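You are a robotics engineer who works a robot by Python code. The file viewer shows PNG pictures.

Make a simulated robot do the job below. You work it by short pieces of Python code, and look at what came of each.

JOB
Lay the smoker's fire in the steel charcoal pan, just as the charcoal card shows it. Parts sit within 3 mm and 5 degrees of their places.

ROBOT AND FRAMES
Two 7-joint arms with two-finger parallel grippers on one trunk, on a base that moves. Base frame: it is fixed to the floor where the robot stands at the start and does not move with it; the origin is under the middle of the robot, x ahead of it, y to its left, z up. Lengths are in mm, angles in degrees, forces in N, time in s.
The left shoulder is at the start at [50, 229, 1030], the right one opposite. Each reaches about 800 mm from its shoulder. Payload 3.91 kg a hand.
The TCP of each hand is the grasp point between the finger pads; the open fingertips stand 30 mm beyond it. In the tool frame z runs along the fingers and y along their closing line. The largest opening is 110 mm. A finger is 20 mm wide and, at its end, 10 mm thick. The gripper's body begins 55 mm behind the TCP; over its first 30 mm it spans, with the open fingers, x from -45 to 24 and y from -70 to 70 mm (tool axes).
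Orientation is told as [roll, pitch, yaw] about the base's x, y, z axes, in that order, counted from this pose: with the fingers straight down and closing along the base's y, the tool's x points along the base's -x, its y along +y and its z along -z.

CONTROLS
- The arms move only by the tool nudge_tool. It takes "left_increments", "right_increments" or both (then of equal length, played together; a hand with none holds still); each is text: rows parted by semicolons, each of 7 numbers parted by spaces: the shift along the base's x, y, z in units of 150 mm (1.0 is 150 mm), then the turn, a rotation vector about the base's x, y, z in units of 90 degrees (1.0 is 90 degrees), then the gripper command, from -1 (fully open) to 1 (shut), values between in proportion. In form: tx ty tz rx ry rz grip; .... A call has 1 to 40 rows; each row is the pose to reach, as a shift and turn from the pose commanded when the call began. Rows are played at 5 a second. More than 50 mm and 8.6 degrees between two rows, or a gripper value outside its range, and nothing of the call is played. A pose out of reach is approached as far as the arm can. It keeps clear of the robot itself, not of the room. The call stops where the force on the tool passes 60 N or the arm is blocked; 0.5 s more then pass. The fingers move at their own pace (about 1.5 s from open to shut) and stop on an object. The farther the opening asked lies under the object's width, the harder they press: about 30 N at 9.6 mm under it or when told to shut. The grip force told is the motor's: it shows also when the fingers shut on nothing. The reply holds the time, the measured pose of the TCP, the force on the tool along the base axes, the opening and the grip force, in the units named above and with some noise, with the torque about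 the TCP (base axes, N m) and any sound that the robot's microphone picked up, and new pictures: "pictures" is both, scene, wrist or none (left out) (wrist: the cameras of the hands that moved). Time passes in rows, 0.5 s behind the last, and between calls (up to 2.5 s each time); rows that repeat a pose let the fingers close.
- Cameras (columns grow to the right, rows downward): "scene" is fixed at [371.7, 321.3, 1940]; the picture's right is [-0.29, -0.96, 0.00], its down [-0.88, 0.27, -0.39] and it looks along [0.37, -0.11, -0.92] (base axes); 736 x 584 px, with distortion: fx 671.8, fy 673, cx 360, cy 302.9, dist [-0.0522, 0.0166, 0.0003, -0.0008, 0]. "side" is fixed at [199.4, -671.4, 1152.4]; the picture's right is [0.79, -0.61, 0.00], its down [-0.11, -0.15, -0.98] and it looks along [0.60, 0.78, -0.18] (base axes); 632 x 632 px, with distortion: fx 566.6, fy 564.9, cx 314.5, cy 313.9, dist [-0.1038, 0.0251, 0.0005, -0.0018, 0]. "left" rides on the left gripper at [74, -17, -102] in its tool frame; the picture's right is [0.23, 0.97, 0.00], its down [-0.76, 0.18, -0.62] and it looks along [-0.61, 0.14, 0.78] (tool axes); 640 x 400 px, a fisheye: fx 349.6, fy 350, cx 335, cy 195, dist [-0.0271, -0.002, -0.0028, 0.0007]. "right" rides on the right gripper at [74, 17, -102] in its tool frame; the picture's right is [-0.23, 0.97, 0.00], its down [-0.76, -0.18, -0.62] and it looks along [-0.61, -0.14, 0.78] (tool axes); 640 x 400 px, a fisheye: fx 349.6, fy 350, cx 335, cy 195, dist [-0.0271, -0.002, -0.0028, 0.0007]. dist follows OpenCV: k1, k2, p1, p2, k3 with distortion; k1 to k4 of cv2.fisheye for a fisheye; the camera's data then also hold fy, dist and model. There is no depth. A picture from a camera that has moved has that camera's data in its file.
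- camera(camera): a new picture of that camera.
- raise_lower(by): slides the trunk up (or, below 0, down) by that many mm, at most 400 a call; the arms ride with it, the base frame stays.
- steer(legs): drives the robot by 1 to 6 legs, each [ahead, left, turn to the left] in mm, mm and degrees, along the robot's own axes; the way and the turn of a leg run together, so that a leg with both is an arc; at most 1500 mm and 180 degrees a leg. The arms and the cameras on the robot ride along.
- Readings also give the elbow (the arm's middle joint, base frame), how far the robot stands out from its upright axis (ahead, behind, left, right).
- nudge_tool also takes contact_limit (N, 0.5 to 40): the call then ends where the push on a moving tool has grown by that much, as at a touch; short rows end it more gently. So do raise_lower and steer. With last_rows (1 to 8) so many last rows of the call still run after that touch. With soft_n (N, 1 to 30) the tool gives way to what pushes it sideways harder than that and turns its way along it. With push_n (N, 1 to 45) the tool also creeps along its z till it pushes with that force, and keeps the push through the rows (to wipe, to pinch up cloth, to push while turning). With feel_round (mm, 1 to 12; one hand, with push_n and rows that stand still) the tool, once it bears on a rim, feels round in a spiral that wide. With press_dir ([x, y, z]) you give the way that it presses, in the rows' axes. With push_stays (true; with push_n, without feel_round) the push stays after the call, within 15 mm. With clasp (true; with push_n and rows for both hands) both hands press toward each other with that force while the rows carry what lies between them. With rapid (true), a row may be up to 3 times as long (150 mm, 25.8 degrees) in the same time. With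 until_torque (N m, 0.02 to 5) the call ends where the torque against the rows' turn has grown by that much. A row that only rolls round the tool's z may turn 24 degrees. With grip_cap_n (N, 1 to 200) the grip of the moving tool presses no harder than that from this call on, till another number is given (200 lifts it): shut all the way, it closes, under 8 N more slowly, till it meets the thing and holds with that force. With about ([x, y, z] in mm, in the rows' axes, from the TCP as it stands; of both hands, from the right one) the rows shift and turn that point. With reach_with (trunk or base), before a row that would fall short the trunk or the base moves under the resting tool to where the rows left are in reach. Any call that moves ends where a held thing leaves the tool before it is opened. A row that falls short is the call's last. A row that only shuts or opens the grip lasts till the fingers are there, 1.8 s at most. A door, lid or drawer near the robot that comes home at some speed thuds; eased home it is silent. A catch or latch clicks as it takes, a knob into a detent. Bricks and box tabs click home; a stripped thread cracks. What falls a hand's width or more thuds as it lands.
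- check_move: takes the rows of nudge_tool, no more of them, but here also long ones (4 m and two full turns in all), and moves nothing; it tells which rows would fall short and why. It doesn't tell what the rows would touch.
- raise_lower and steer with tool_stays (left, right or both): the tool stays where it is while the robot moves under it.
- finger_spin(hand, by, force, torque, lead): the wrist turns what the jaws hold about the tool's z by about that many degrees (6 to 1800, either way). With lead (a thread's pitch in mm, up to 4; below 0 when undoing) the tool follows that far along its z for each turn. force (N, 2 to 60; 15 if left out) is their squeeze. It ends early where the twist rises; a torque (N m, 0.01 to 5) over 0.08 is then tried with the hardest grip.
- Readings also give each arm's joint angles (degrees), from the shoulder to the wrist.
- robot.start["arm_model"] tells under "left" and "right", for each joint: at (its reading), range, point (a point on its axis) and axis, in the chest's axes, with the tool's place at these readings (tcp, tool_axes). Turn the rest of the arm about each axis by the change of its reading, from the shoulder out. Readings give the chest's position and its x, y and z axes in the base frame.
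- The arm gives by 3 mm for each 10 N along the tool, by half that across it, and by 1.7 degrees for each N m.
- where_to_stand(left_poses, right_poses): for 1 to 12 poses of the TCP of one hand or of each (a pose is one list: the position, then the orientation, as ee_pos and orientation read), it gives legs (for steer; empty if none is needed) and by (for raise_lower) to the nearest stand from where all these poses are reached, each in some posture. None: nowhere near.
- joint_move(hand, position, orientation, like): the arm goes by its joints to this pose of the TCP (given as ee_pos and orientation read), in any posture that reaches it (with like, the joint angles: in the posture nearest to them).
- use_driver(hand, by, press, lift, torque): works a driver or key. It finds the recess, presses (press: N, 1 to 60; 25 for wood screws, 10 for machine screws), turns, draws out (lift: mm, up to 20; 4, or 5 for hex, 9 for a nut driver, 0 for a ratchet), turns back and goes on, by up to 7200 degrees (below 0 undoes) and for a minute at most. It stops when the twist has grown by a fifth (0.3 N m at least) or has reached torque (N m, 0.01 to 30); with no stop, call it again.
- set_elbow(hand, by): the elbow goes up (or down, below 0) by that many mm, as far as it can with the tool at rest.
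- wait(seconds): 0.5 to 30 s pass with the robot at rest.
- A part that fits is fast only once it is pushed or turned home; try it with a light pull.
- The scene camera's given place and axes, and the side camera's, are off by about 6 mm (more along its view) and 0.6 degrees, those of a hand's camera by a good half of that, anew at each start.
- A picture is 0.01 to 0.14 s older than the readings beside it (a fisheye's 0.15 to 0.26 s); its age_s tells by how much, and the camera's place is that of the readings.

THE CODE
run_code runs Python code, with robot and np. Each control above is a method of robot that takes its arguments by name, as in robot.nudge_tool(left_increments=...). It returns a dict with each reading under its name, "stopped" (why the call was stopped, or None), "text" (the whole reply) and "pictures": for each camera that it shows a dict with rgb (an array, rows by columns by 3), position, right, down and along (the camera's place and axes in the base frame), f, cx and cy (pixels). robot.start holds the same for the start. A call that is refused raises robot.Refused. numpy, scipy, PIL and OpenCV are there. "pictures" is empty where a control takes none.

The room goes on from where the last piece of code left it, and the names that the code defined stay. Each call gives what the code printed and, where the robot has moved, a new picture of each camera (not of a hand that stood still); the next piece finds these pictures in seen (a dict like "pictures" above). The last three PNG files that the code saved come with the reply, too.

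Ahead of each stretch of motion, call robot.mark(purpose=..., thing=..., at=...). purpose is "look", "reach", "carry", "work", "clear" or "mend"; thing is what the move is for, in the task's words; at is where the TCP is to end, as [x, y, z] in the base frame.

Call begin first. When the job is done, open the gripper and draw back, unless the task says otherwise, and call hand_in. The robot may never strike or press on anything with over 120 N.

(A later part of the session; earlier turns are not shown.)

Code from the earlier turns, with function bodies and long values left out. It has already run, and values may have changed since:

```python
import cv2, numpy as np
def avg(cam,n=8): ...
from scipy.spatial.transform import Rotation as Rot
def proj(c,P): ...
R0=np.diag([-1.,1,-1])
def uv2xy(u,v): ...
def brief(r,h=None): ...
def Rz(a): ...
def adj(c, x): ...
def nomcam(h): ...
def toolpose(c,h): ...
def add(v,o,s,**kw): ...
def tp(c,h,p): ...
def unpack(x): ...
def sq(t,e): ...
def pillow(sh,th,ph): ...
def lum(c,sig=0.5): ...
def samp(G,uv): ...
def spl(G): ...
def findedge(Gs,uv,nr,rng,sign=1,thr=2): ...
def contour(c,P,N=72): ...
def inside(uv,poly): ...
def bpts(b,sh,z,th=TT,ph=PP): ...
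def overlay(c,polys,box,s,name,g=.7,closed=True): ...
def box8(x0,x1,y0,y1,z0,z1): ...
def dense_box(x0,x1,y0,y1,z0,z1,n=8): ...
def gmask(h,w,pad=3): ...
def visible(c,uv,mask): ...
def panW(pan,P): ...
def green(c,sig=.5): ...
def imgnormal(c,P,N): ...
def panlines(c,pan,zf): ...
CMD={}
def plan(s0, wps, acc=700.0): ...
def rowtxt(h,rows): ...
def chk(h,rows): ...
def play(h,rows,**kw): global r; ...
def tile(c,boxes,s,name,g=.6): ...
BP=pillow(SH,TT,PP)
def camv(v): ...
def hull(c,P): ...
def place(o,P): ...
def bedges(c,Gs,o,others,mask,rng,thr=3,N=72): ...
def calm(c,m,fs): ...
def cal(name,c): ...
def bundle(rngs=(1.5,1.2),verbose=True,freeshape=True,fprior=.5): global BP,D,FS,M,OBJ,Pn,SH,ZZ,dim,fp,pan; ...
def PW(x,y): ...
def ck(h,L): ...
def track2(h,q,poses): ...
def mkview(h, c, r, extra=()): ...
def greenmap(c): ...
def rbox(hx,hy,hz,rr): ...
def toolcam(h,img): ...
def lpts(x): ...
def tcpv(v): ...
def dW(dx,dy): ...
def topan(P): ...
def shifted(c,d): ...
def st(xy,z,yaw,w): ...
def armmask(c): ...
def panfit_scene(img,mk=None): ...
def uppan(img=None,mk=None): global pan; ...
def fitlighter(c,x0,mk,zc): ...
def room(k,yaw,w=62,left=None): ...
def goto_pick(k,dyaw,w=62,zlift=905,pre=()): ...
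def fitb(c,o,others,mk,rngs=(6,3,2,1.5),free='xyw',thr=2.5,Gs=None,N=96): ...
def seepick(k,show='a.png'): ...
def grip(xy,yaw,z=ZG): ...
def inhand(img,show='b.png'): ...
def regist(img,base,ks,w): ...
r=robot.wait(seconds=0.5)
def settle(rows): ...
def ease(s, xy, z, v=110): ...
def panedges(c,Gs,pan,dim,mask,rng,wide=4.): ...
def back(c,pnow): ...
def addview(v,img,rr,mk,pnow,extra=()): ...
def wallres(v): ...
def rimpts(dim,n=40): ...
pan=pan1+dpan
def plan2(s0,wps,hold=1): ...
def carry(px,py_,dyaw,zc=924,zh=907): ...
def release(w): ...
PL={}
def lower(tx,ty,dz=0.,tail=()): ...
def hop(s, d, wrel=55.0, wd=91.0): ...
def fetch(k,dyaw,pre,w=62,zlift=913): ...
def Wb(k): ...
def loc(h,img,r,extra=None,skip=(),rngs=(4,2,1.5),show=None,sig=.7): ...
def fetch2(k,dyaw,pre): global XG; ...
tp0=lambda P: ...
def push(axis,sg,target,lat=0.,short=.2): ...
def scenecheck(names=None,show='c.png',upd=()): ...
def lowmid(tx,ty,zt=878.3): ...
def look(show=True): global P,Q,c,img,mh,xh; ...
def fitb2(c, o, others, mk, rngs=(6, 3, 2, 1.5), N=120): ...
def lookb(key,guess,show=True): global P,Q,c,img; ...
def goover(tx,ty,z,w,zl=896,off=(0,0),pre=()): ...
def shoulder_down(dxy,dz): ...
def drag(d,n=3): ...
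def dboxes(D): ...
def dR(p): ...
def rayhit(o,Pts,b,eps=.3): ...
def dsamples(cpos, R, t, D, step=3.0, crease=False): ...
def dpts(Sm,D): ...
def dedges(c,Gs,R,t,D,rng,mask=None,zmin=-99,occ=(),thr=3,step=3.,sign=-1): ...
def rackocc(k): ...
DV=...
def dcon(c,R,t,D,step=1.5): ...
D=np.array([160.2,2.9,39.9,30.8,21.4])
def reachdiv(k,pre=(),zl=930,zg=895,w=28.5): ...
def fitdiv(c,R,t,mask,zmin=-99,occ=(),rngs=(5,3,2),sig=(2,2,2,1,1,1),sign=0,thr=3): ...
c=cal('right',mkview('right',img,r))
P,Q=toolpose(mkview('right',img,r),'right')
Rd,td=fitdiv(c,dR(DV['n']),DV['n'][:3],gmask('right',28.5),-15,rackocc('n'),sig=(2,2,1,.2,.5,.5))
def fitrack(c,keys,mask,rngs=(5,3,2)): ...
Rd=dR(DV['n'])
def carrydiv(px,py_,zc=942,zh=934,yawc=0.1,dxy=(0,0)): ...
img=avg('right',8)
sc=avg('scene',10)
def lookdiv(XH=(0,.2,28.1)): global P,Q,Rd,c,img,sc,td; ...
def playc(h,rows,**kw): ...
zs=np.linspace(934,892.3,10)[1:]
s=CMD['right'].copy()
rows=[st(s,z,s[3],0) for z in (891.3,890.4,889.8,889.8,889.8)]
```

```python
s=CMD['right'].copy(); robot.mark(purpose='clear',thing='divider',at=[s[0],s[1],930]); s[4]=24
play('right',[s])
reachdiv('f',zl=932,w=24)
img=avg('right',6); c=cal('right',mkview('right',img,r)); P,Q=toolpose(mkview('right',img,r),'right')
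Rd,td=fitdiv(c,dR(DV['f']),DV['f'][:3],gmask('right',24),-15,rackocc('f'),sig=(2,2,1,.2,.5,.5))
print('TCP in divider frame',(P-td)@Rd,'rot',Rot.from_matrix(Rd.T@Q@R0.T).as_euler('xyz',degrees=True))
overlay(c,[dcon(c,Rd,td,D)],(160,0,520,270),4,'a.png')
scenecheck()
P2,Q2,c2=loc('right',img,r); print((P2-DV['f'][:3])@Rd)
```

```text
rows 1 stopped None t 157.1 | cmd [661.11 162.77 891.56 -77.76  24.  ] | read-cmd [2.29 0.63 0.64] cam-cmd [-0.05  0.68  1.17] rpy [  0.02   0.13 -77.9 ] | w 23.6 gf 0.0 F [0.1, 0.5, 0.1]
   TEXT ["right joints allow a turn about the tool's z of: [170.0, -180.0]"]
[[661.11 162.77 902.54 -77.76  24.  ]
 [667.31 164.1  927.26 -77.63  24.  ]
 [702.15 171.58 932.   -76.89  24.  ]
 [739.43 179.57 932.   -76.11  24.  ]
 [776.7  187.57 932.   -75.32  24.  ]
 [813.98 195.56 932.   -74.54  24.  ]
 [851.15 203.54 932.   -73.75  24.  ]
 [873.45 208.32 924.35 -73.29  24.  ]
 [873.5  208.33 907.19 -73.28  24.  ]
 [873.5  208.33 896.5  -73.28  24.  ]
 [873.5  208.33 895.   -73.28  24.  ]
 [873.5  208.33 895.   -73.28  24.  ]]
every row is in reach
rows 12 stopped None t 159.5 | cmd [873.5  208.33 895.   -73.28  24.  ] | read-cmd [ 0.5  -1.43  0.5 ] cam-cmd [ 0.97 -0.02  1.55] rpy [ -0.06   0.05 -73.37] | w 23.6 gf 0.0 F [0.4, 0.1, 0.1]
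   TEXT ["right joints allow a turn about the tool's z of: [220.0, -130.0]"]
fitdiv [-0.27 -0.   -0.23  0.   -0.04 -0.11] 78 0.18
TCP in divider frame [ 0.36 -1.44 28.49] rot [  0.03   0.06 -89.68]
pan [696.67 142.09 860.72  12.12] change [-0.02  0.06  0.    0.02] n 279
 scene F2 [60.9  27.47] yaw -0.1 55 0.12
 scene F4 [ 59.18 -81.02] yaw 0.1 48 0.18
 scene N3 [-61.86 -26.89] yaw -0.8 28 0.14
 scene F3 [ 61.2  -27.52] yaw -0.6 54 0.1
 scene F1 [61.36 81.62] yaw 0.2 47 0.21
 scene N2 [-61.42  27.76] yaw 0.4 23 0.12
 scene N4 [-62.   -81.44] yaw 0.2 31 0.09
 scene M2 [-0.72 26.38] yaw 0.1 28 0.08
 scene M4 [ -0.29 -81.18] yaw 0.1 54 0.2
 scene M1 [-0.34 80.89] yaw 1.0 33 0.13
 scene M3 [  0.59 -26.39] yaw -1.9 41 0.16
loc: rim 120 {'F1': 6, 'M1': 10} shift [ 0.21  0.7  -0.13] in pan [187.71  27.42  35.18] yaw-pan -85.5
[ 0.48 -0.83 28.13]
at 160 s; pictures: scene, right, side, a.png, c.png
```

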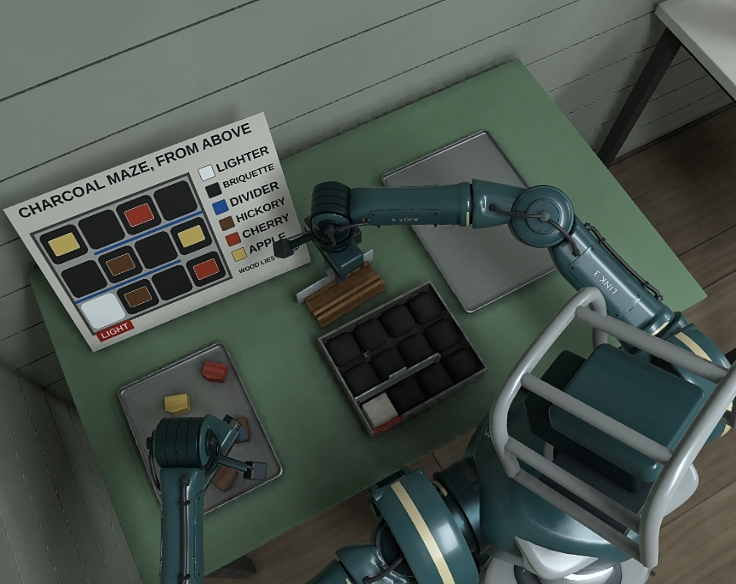

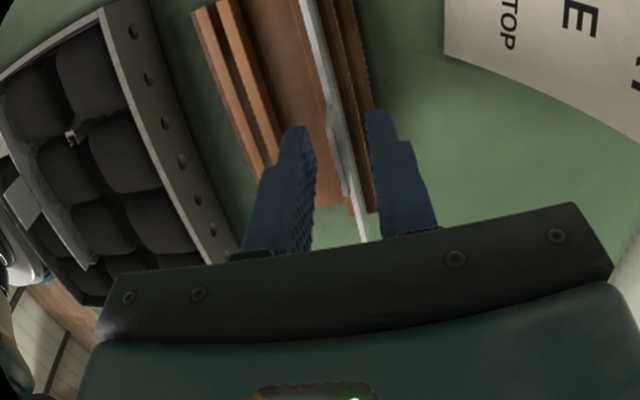

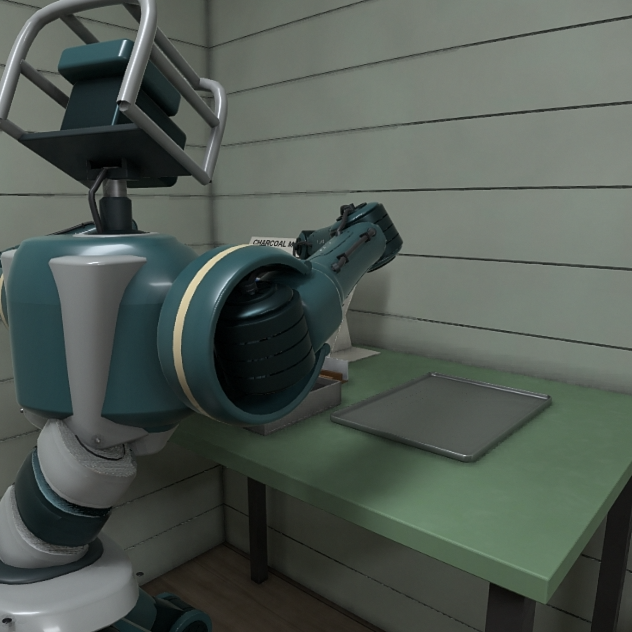

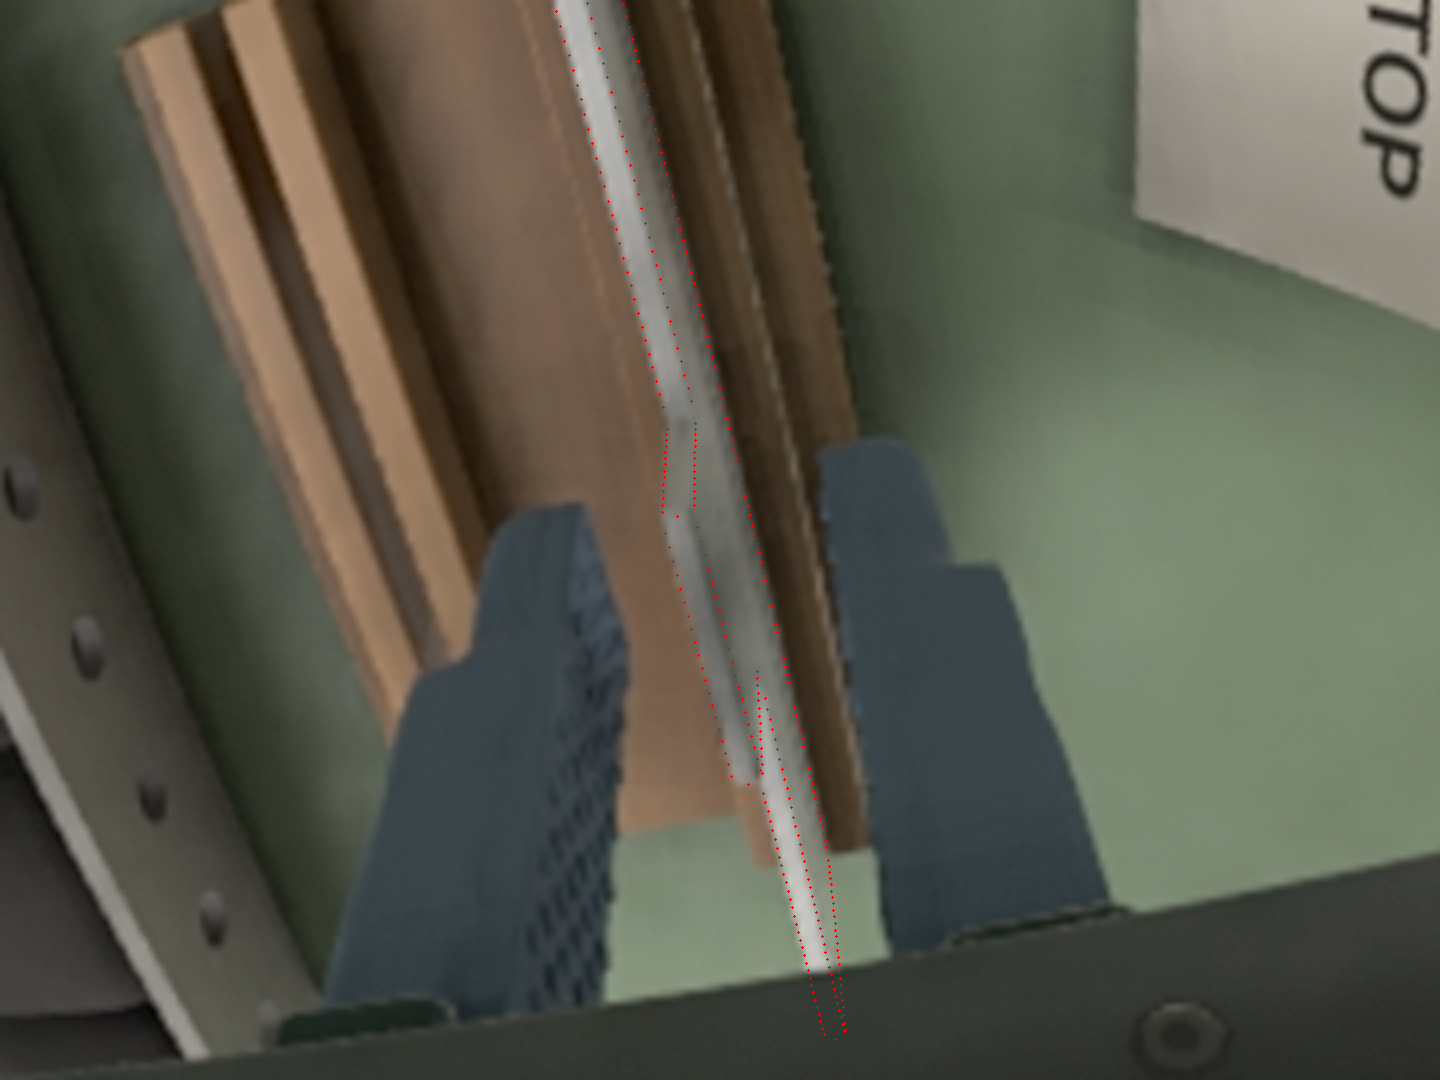

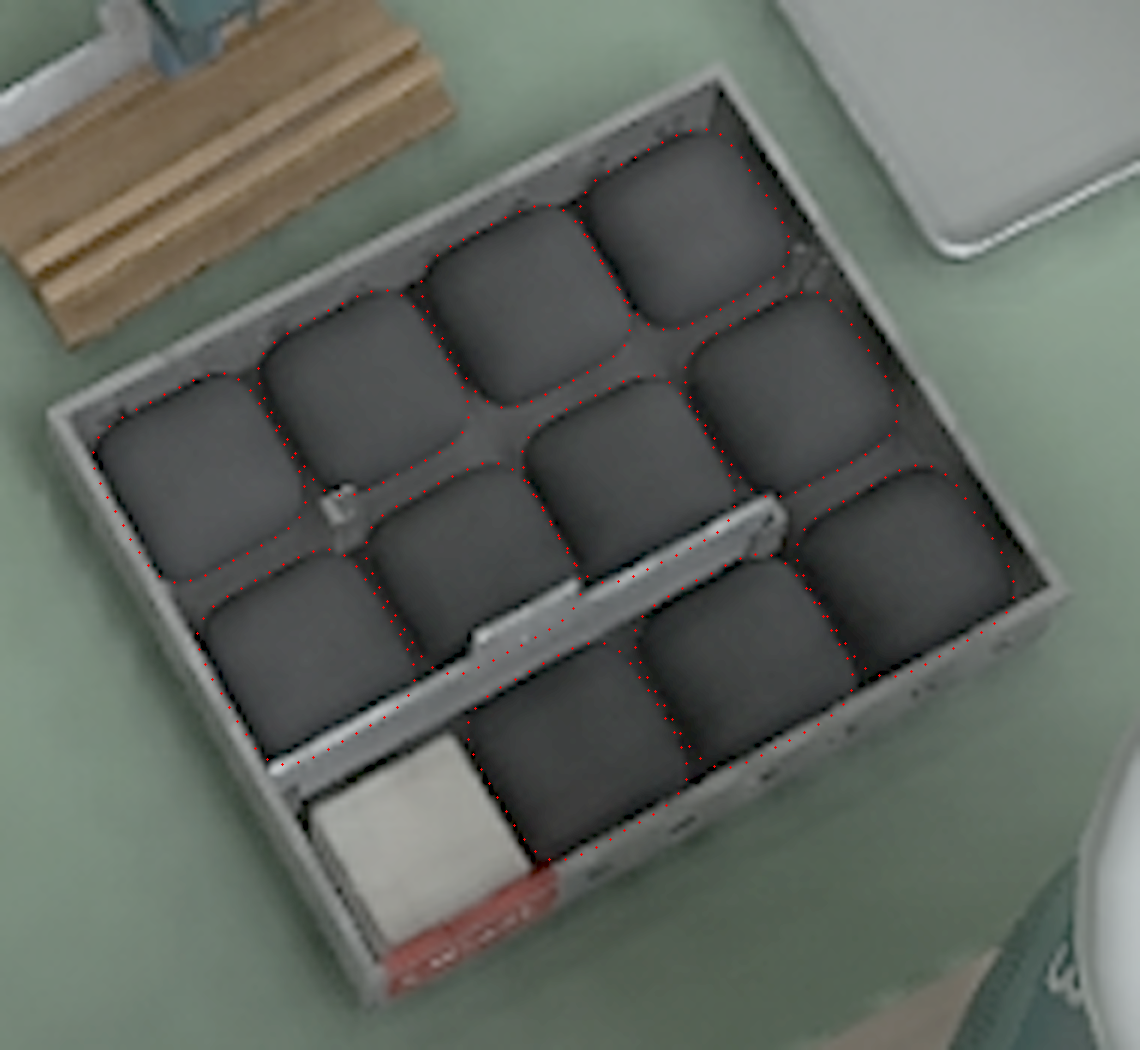

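```python
carrydiv(30.4,-28.9,zh=933.6)
ew,es=lookdiv((0,-1.2,28.5))
```

```text
rows 1 stopped None t 160.3 | cmd [873.5  208.33 895.   -73.28   0.  ] | read-cmd [ 0.5  -1.53  0.4 ] cam-cmd [ 1.1  -0.01  1.55] rpy [ -0.05   0.05 -73.42] | w 2.7 gf 30.0 F [-0.1, 0.4, -0.2]
   TEXT ["right joints allow a turn about the tool's z of: [220.0, -130.0]"]
[[873.5  208.33 903.18 -73.28   0.  ]
 [873.5  208.33 914.23 -73.28   0.  ]
 [873.28 208.19 934.97 -73.29   0.  ]
 [848.64 192.8  942.   -74.08   0.  ]
 [818.17 173.76 942.   -75.05   0.  ]
 [787.71 154.73 942.   -76.02   0.  ]
 [757.38 135.79 942.   -76.99   0.  ]
 [735.67 122.22 941.91 -77.68   0.  ]
 [732.46 120.22 934.6  -77.78   0.  ]
 [732.46 120.22 933.6  -77.78   0.  ]
 [732.46 120.22 933.6  -77.78   0.  ]
 [732.46 120.22 933.6  -77.78   0.  ]]
rows 12 stopped None t 162.9 | cmd [732.46 120.22 933.6  -77.78   0.  ] | read-cmd [ 0.54 -0.22  1.4 ] cam-cmd [-0.22 -1.27  1.61] rpy [ -0.08  -0.37 -77.77] | w 2.5 gf 29.8 F [0.2, 0.1, -1.8]
   TEXT ["right joints allow a turn about the tool's z of: [220.0, -170.0]"]
pan [696.7  142.05 860.72  12.11] change [ 0.03 -0.04  0.   -0.01] n 220
loc: rim 134 {'F2': 8, 'F4': 6, 'N3': 6, 'F3': 18, 'N2': 6, 'N4': 7, 'M2': 10, 'M3': 11} shift [ 0.59  0.5  -0.09] in pan [ 31.07 -29.25  74.29] yaw-pan -89.89
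fitdiv [ 0.16  0.29 -0.07 -0.04 -0.16 -0.19] 57 0.19
wrist: bottom ends [[31.4, 51.91, 5.29], [31.19, -108.29, 6.35]]
fitdiv [-1.09  1.24 -0.01 -0.4   0.07  0.45] 98 0.1
scene: bottom ends [[29.64, 52.86, 4.71], [30.69, -107.32, 6.89]]
at 163 s; pictures: scene, right, side, a.png, b.png
```

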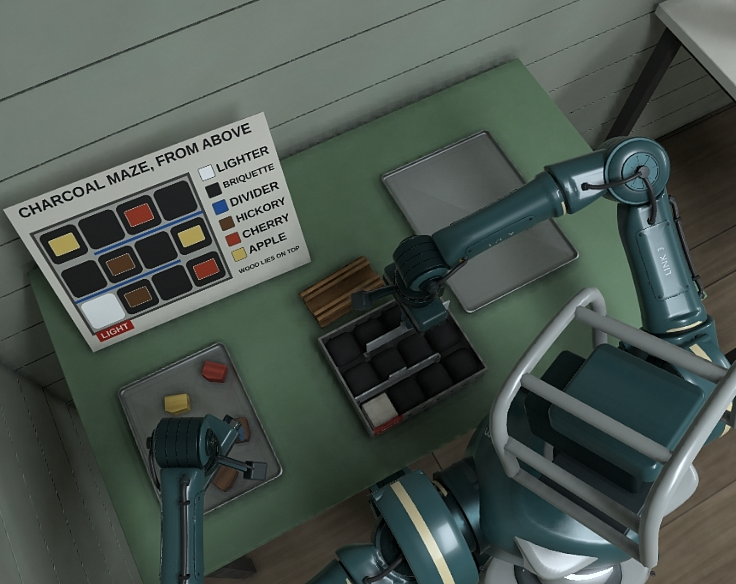

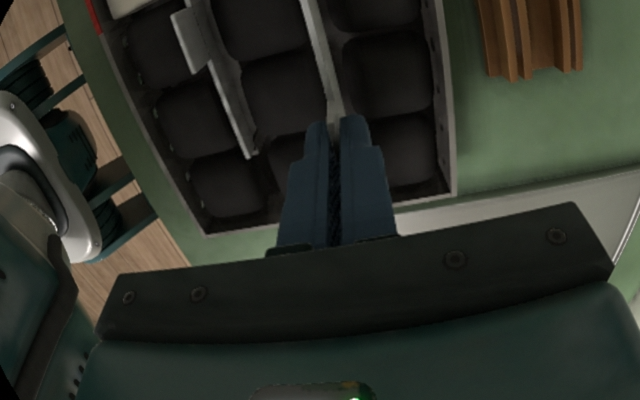

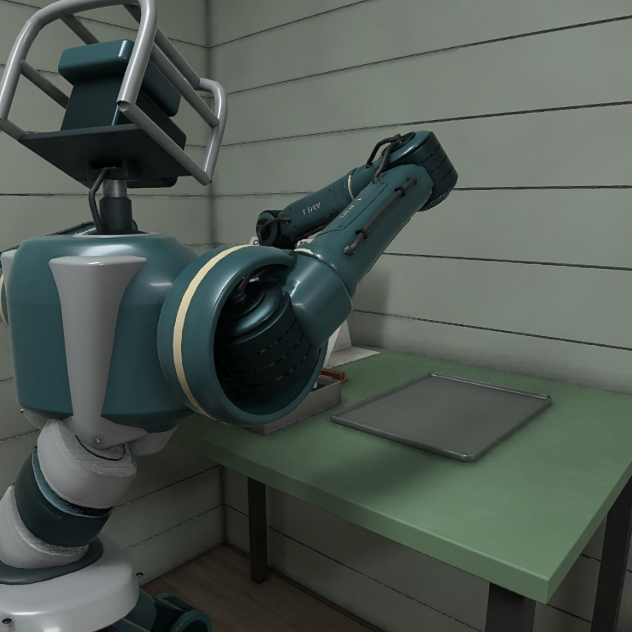

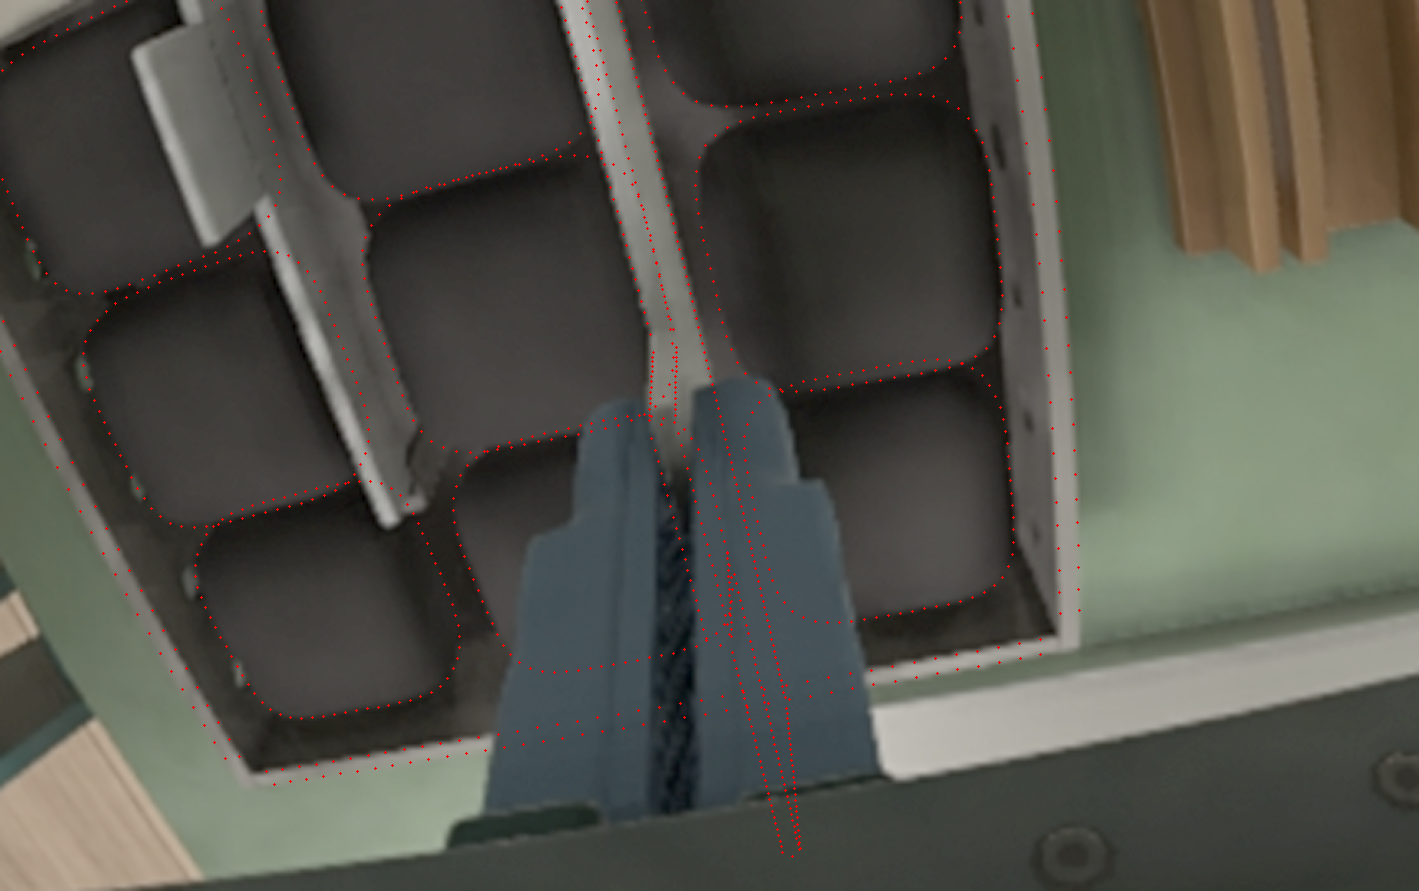

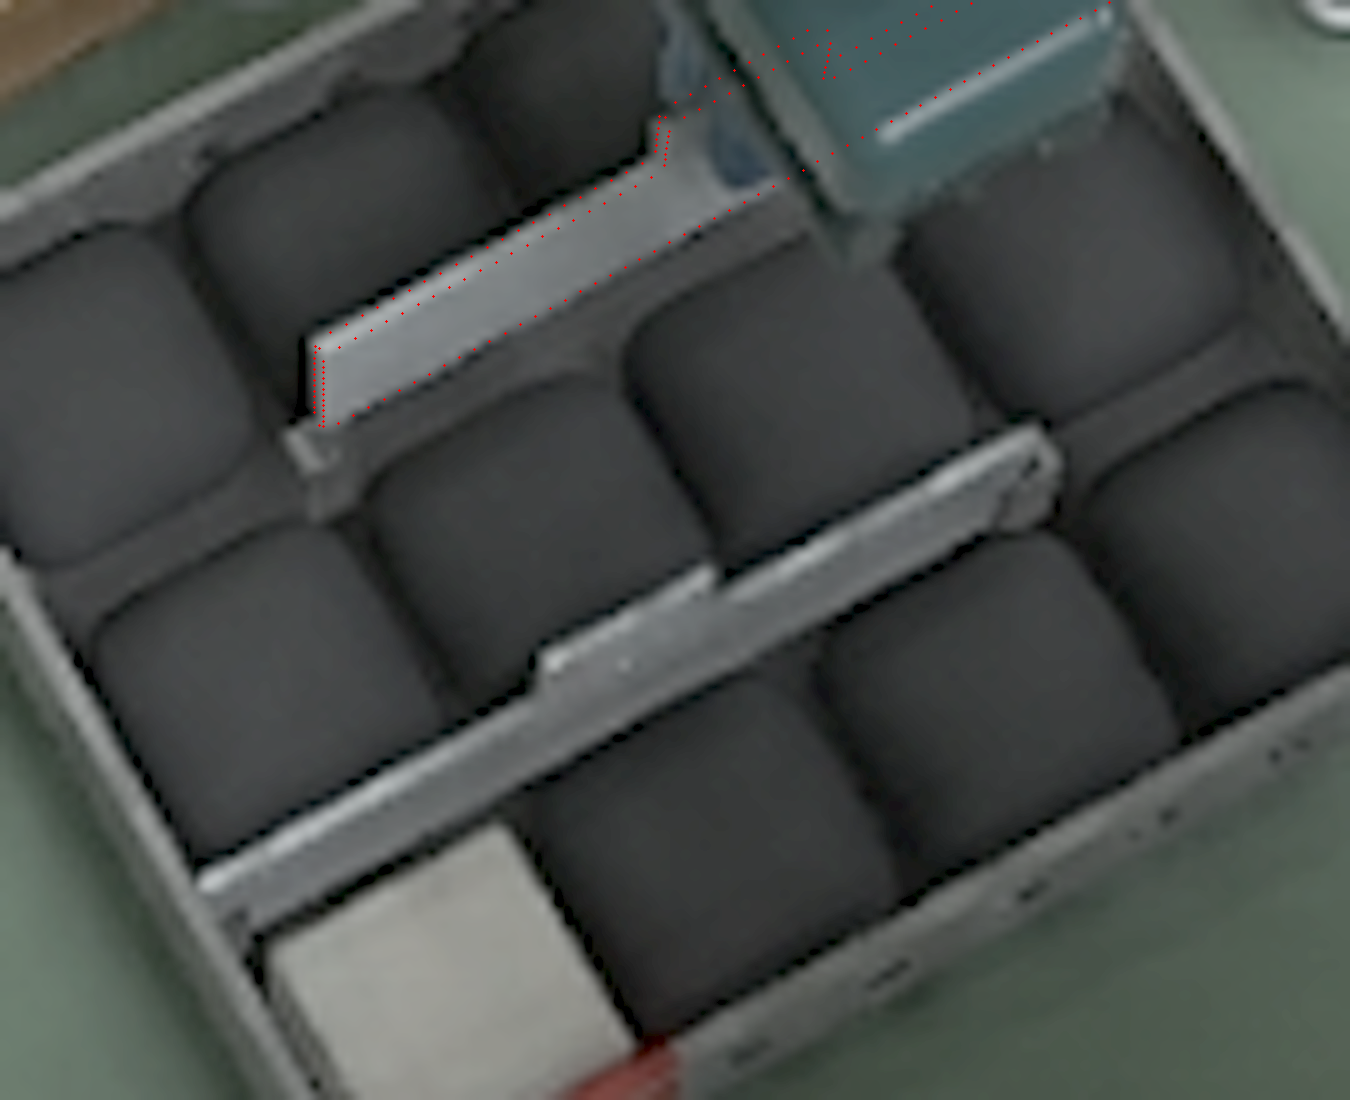

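```python
s=CMD['right'].copy(); xy=s[:2]+dW(-.35,0); robot.mark(purpose='carry',thing='divider',at=[xy[0],xy[1],891.5])
zs=list(np.linspace(933.6,893.6,9)[1:])+[892,890.8,889.8,889.2,889.2]; rows=[st(xy,z,s[3],0) for z in zs]
playc('right',rows,contact_limit=4)
ew,es=lookdiv((0,-1.2,28.5))
```

```text
rows 13 stopped stopped in row 9 (right hand): the force on the tool changed by as much as was asked; the commanded pose now lies on the row's line, as far along as the tool got t 165.2 | cmd [732.12 120.14 889.2  -77.78   0.  ] | read-cmd [-0.52  0.86  7.8 ] cam-cmd [-1.85  0.84  8.89] rpy [ -0.18  -0.33 -77.76] | w 2.5 gf 29.7 F [0.0, 0.2, -1.7]
   TEXT ["right joints allow a turn about the tool's z of: [220.0, -170.0]", "stopped in row 9 (right hand): the force on the tool changed by as much as was asked; the commanded pose now lies on the row's line, as far along as the tool got"]
stopped: stopped in row 9 (right hand): the force on the tool changed by as much as was asked; the commanded pose now lies on the row's line, as far along as the tool got [732.12 120.14 896.48 -77.78   0.  ]
pan [696.71 142.07 860.72  12.12] change [0.01 0.02 0.   0.01] n 213
loc: rim 90 {'F4': 7, 'N3': 8, 'F3': 13, 'N2': 10, 'N4': 6, 'M2': 10, 'M3': 8} shift [ 1.78  0.15 -0.39] in pan [ 30.81 -28.02  36.44] yaw-pan -89.85
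fitdiv [ 0.17  0.35 -0.07 -0.05 -0.21 -0.19] 57 0.2
wrist: bottom ends [[31.08, 53.22, -32.54], [30.97, -106.97, -31.53]]
fitdiv [-1.08  1.11 -0.01 -0.   -0.17  0.23] 104 0.21
scene: bottom ends [[29.8, 54.33, -32.56], [30.33, -105.86, -31.54]]
at 165 s; pictures: scene, right, side, a.png, b.png
```

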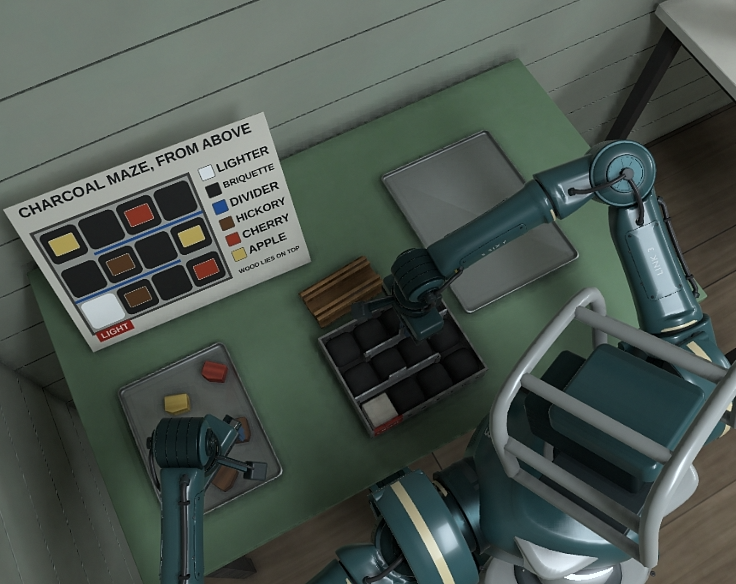

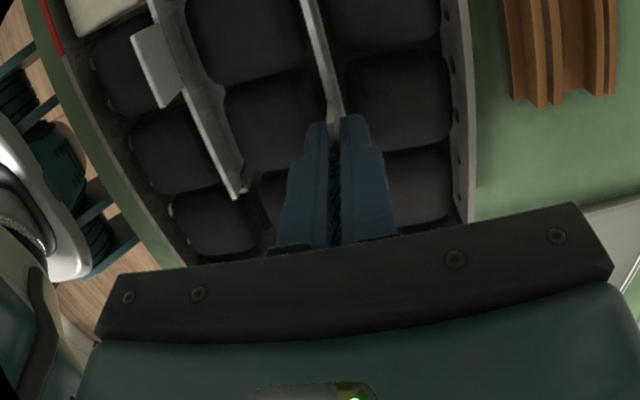

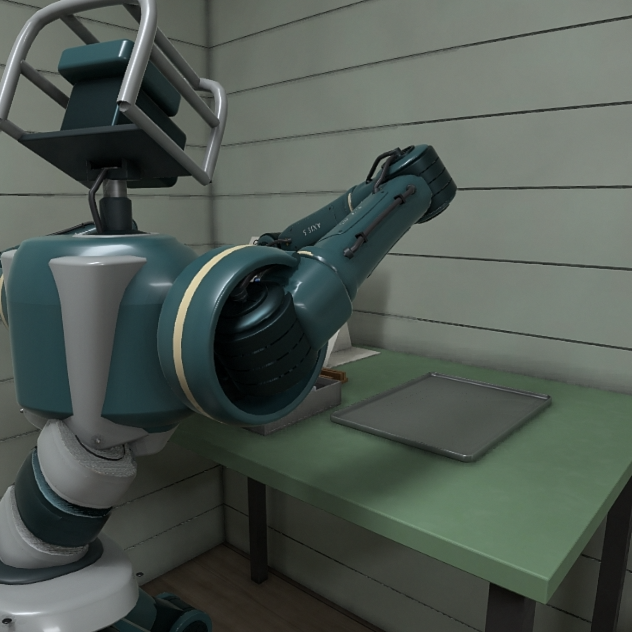

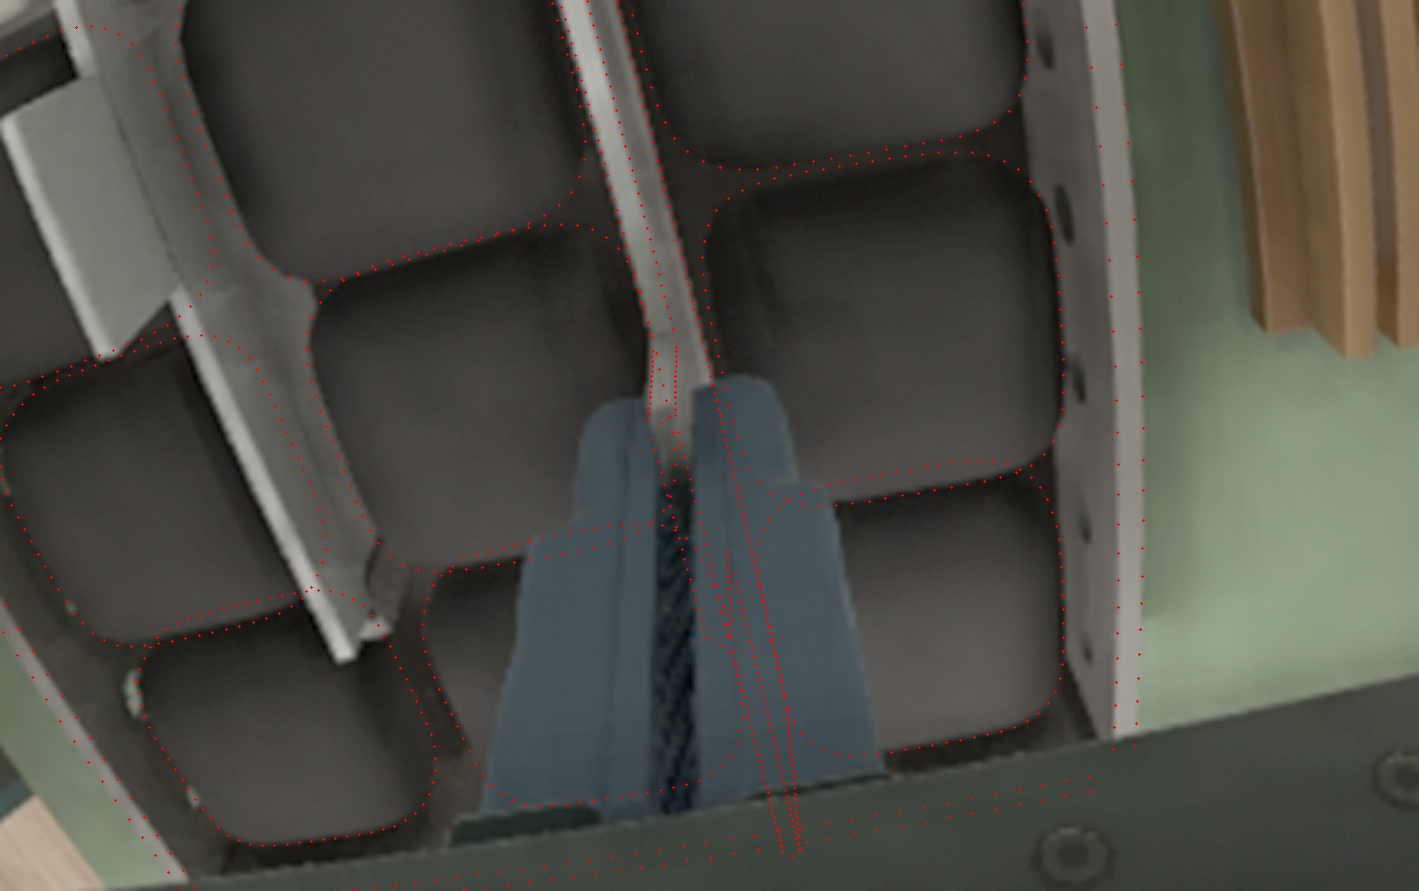

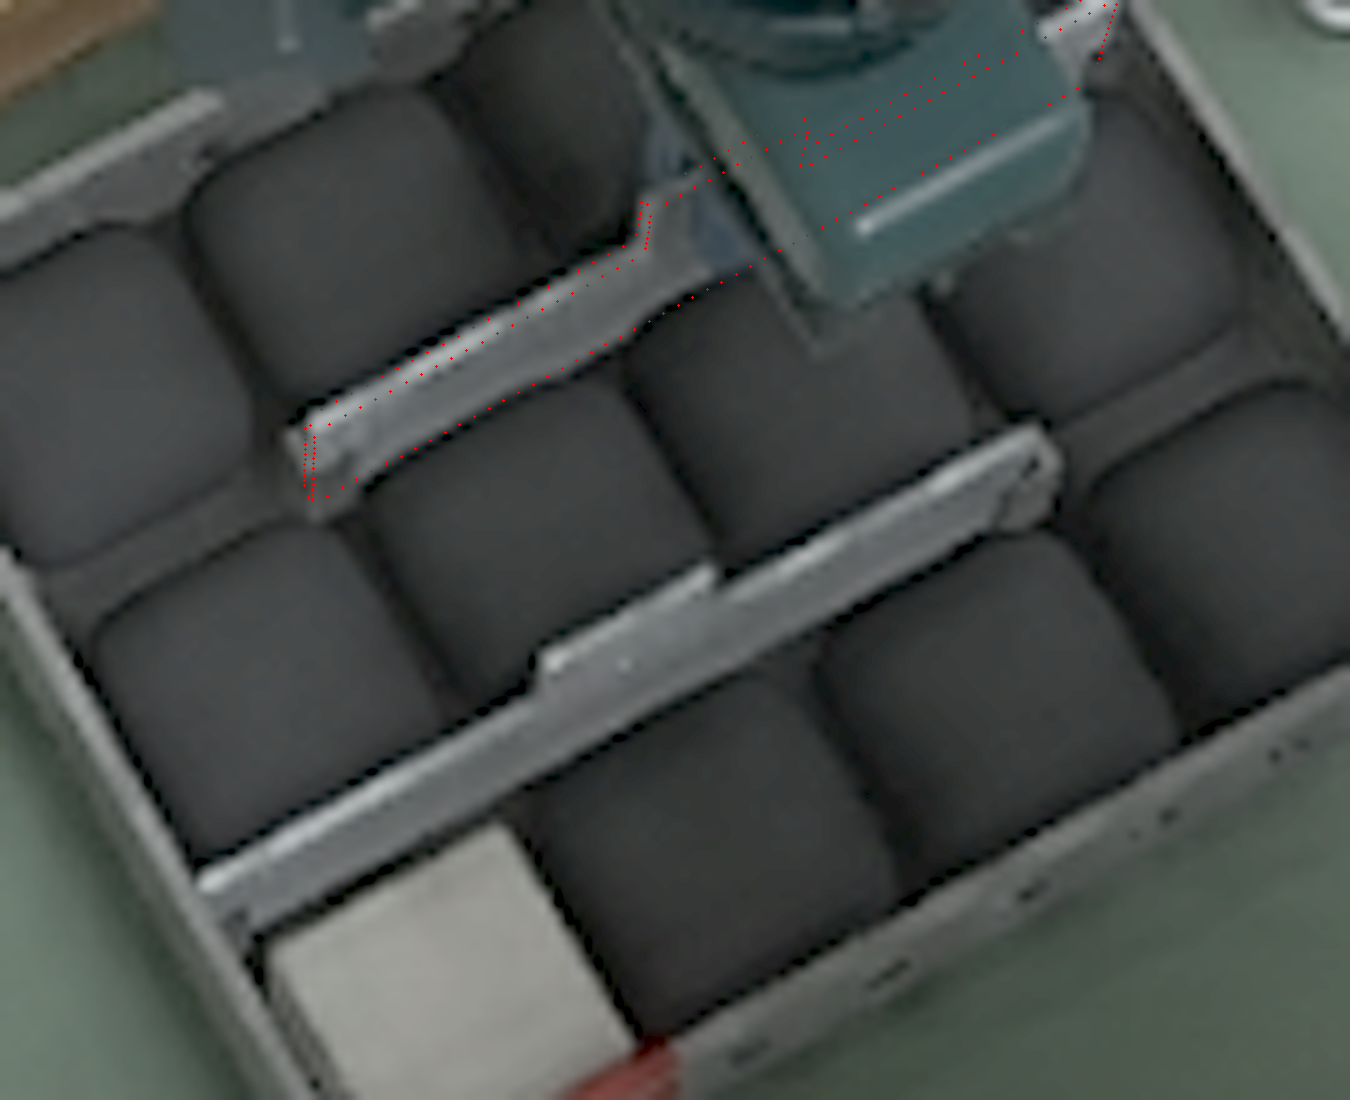

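```python
s=CMD['right'].copy(); xy=s[:2]+dW(-.1,-.8)
rows=[st(xy,s[2]-d,s[3],0) for d in (1,3,4.5,5.5,6.5,7,7)]
playc('right',rows,contact_limit=4.5)
ew,es=lookdiv((0,-1.2,28.5))
```

```text
rows 7 stopped stopped in row 4 (right hand): the force on the tool changed by as much as was asked; the commanded pose now lies on the row's line, as far along as the tool got t 166.5 | cmd [732.19 119.34 889.48 -77.78   0.  ] | read-cmd [1.11 0.66 7.52] cam-cmd [0.11 0.14 8.25] rpy [ -0.13   0.   -77.85] | w 2.5 gf 30.1 F [0.1, 0.1, 0.5]
   TEXT ["right joints allow a turn about the tool's z of: [220.0, -170.0]", "stopped in row 4 (right hand): the force on the tool changed by as much as was asked; the commanded pose now lies on the row's line, as far along as the tool got"]
stopped: stopped in row 4 (right hand): the force on the tool changed by as much as was asked; the commanded pose now lies on the row's line, as far along as the tool got [732.19 119.34 895.98 -77.78   0.  ]
pan [696.7  142.05 860.72  12.1 ] change [-0.   -0.02  0.   -0.02] n 216
loc: rim 93 {'F4': 7, 'F3': 14, 'N2': 10, 'N4': 6, 'M2': 12, 'M3': 8} shift [ 0.37  0.36 -0.39] in pan [ 31.06 -29.1   36.26] yaw-pan -89.92
fitdiv [ 0.17  0.34 -0.07 -0.05 -0.23 -0.2 ] 57 0.2
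wrist: bottom ends [[31.43, 52.45, -32.34], [31.07, -107.75, -32.08]]
fitdiv [-1.06  1.24 -0.    0.01 -0.1   0.26] 98 0.2
scene: bottom ends [[30.09, 53.7, -32.34], [30.45, -106.5, -32.1]]
at 166 s; pictures: scene, side, a.png, b.png
```

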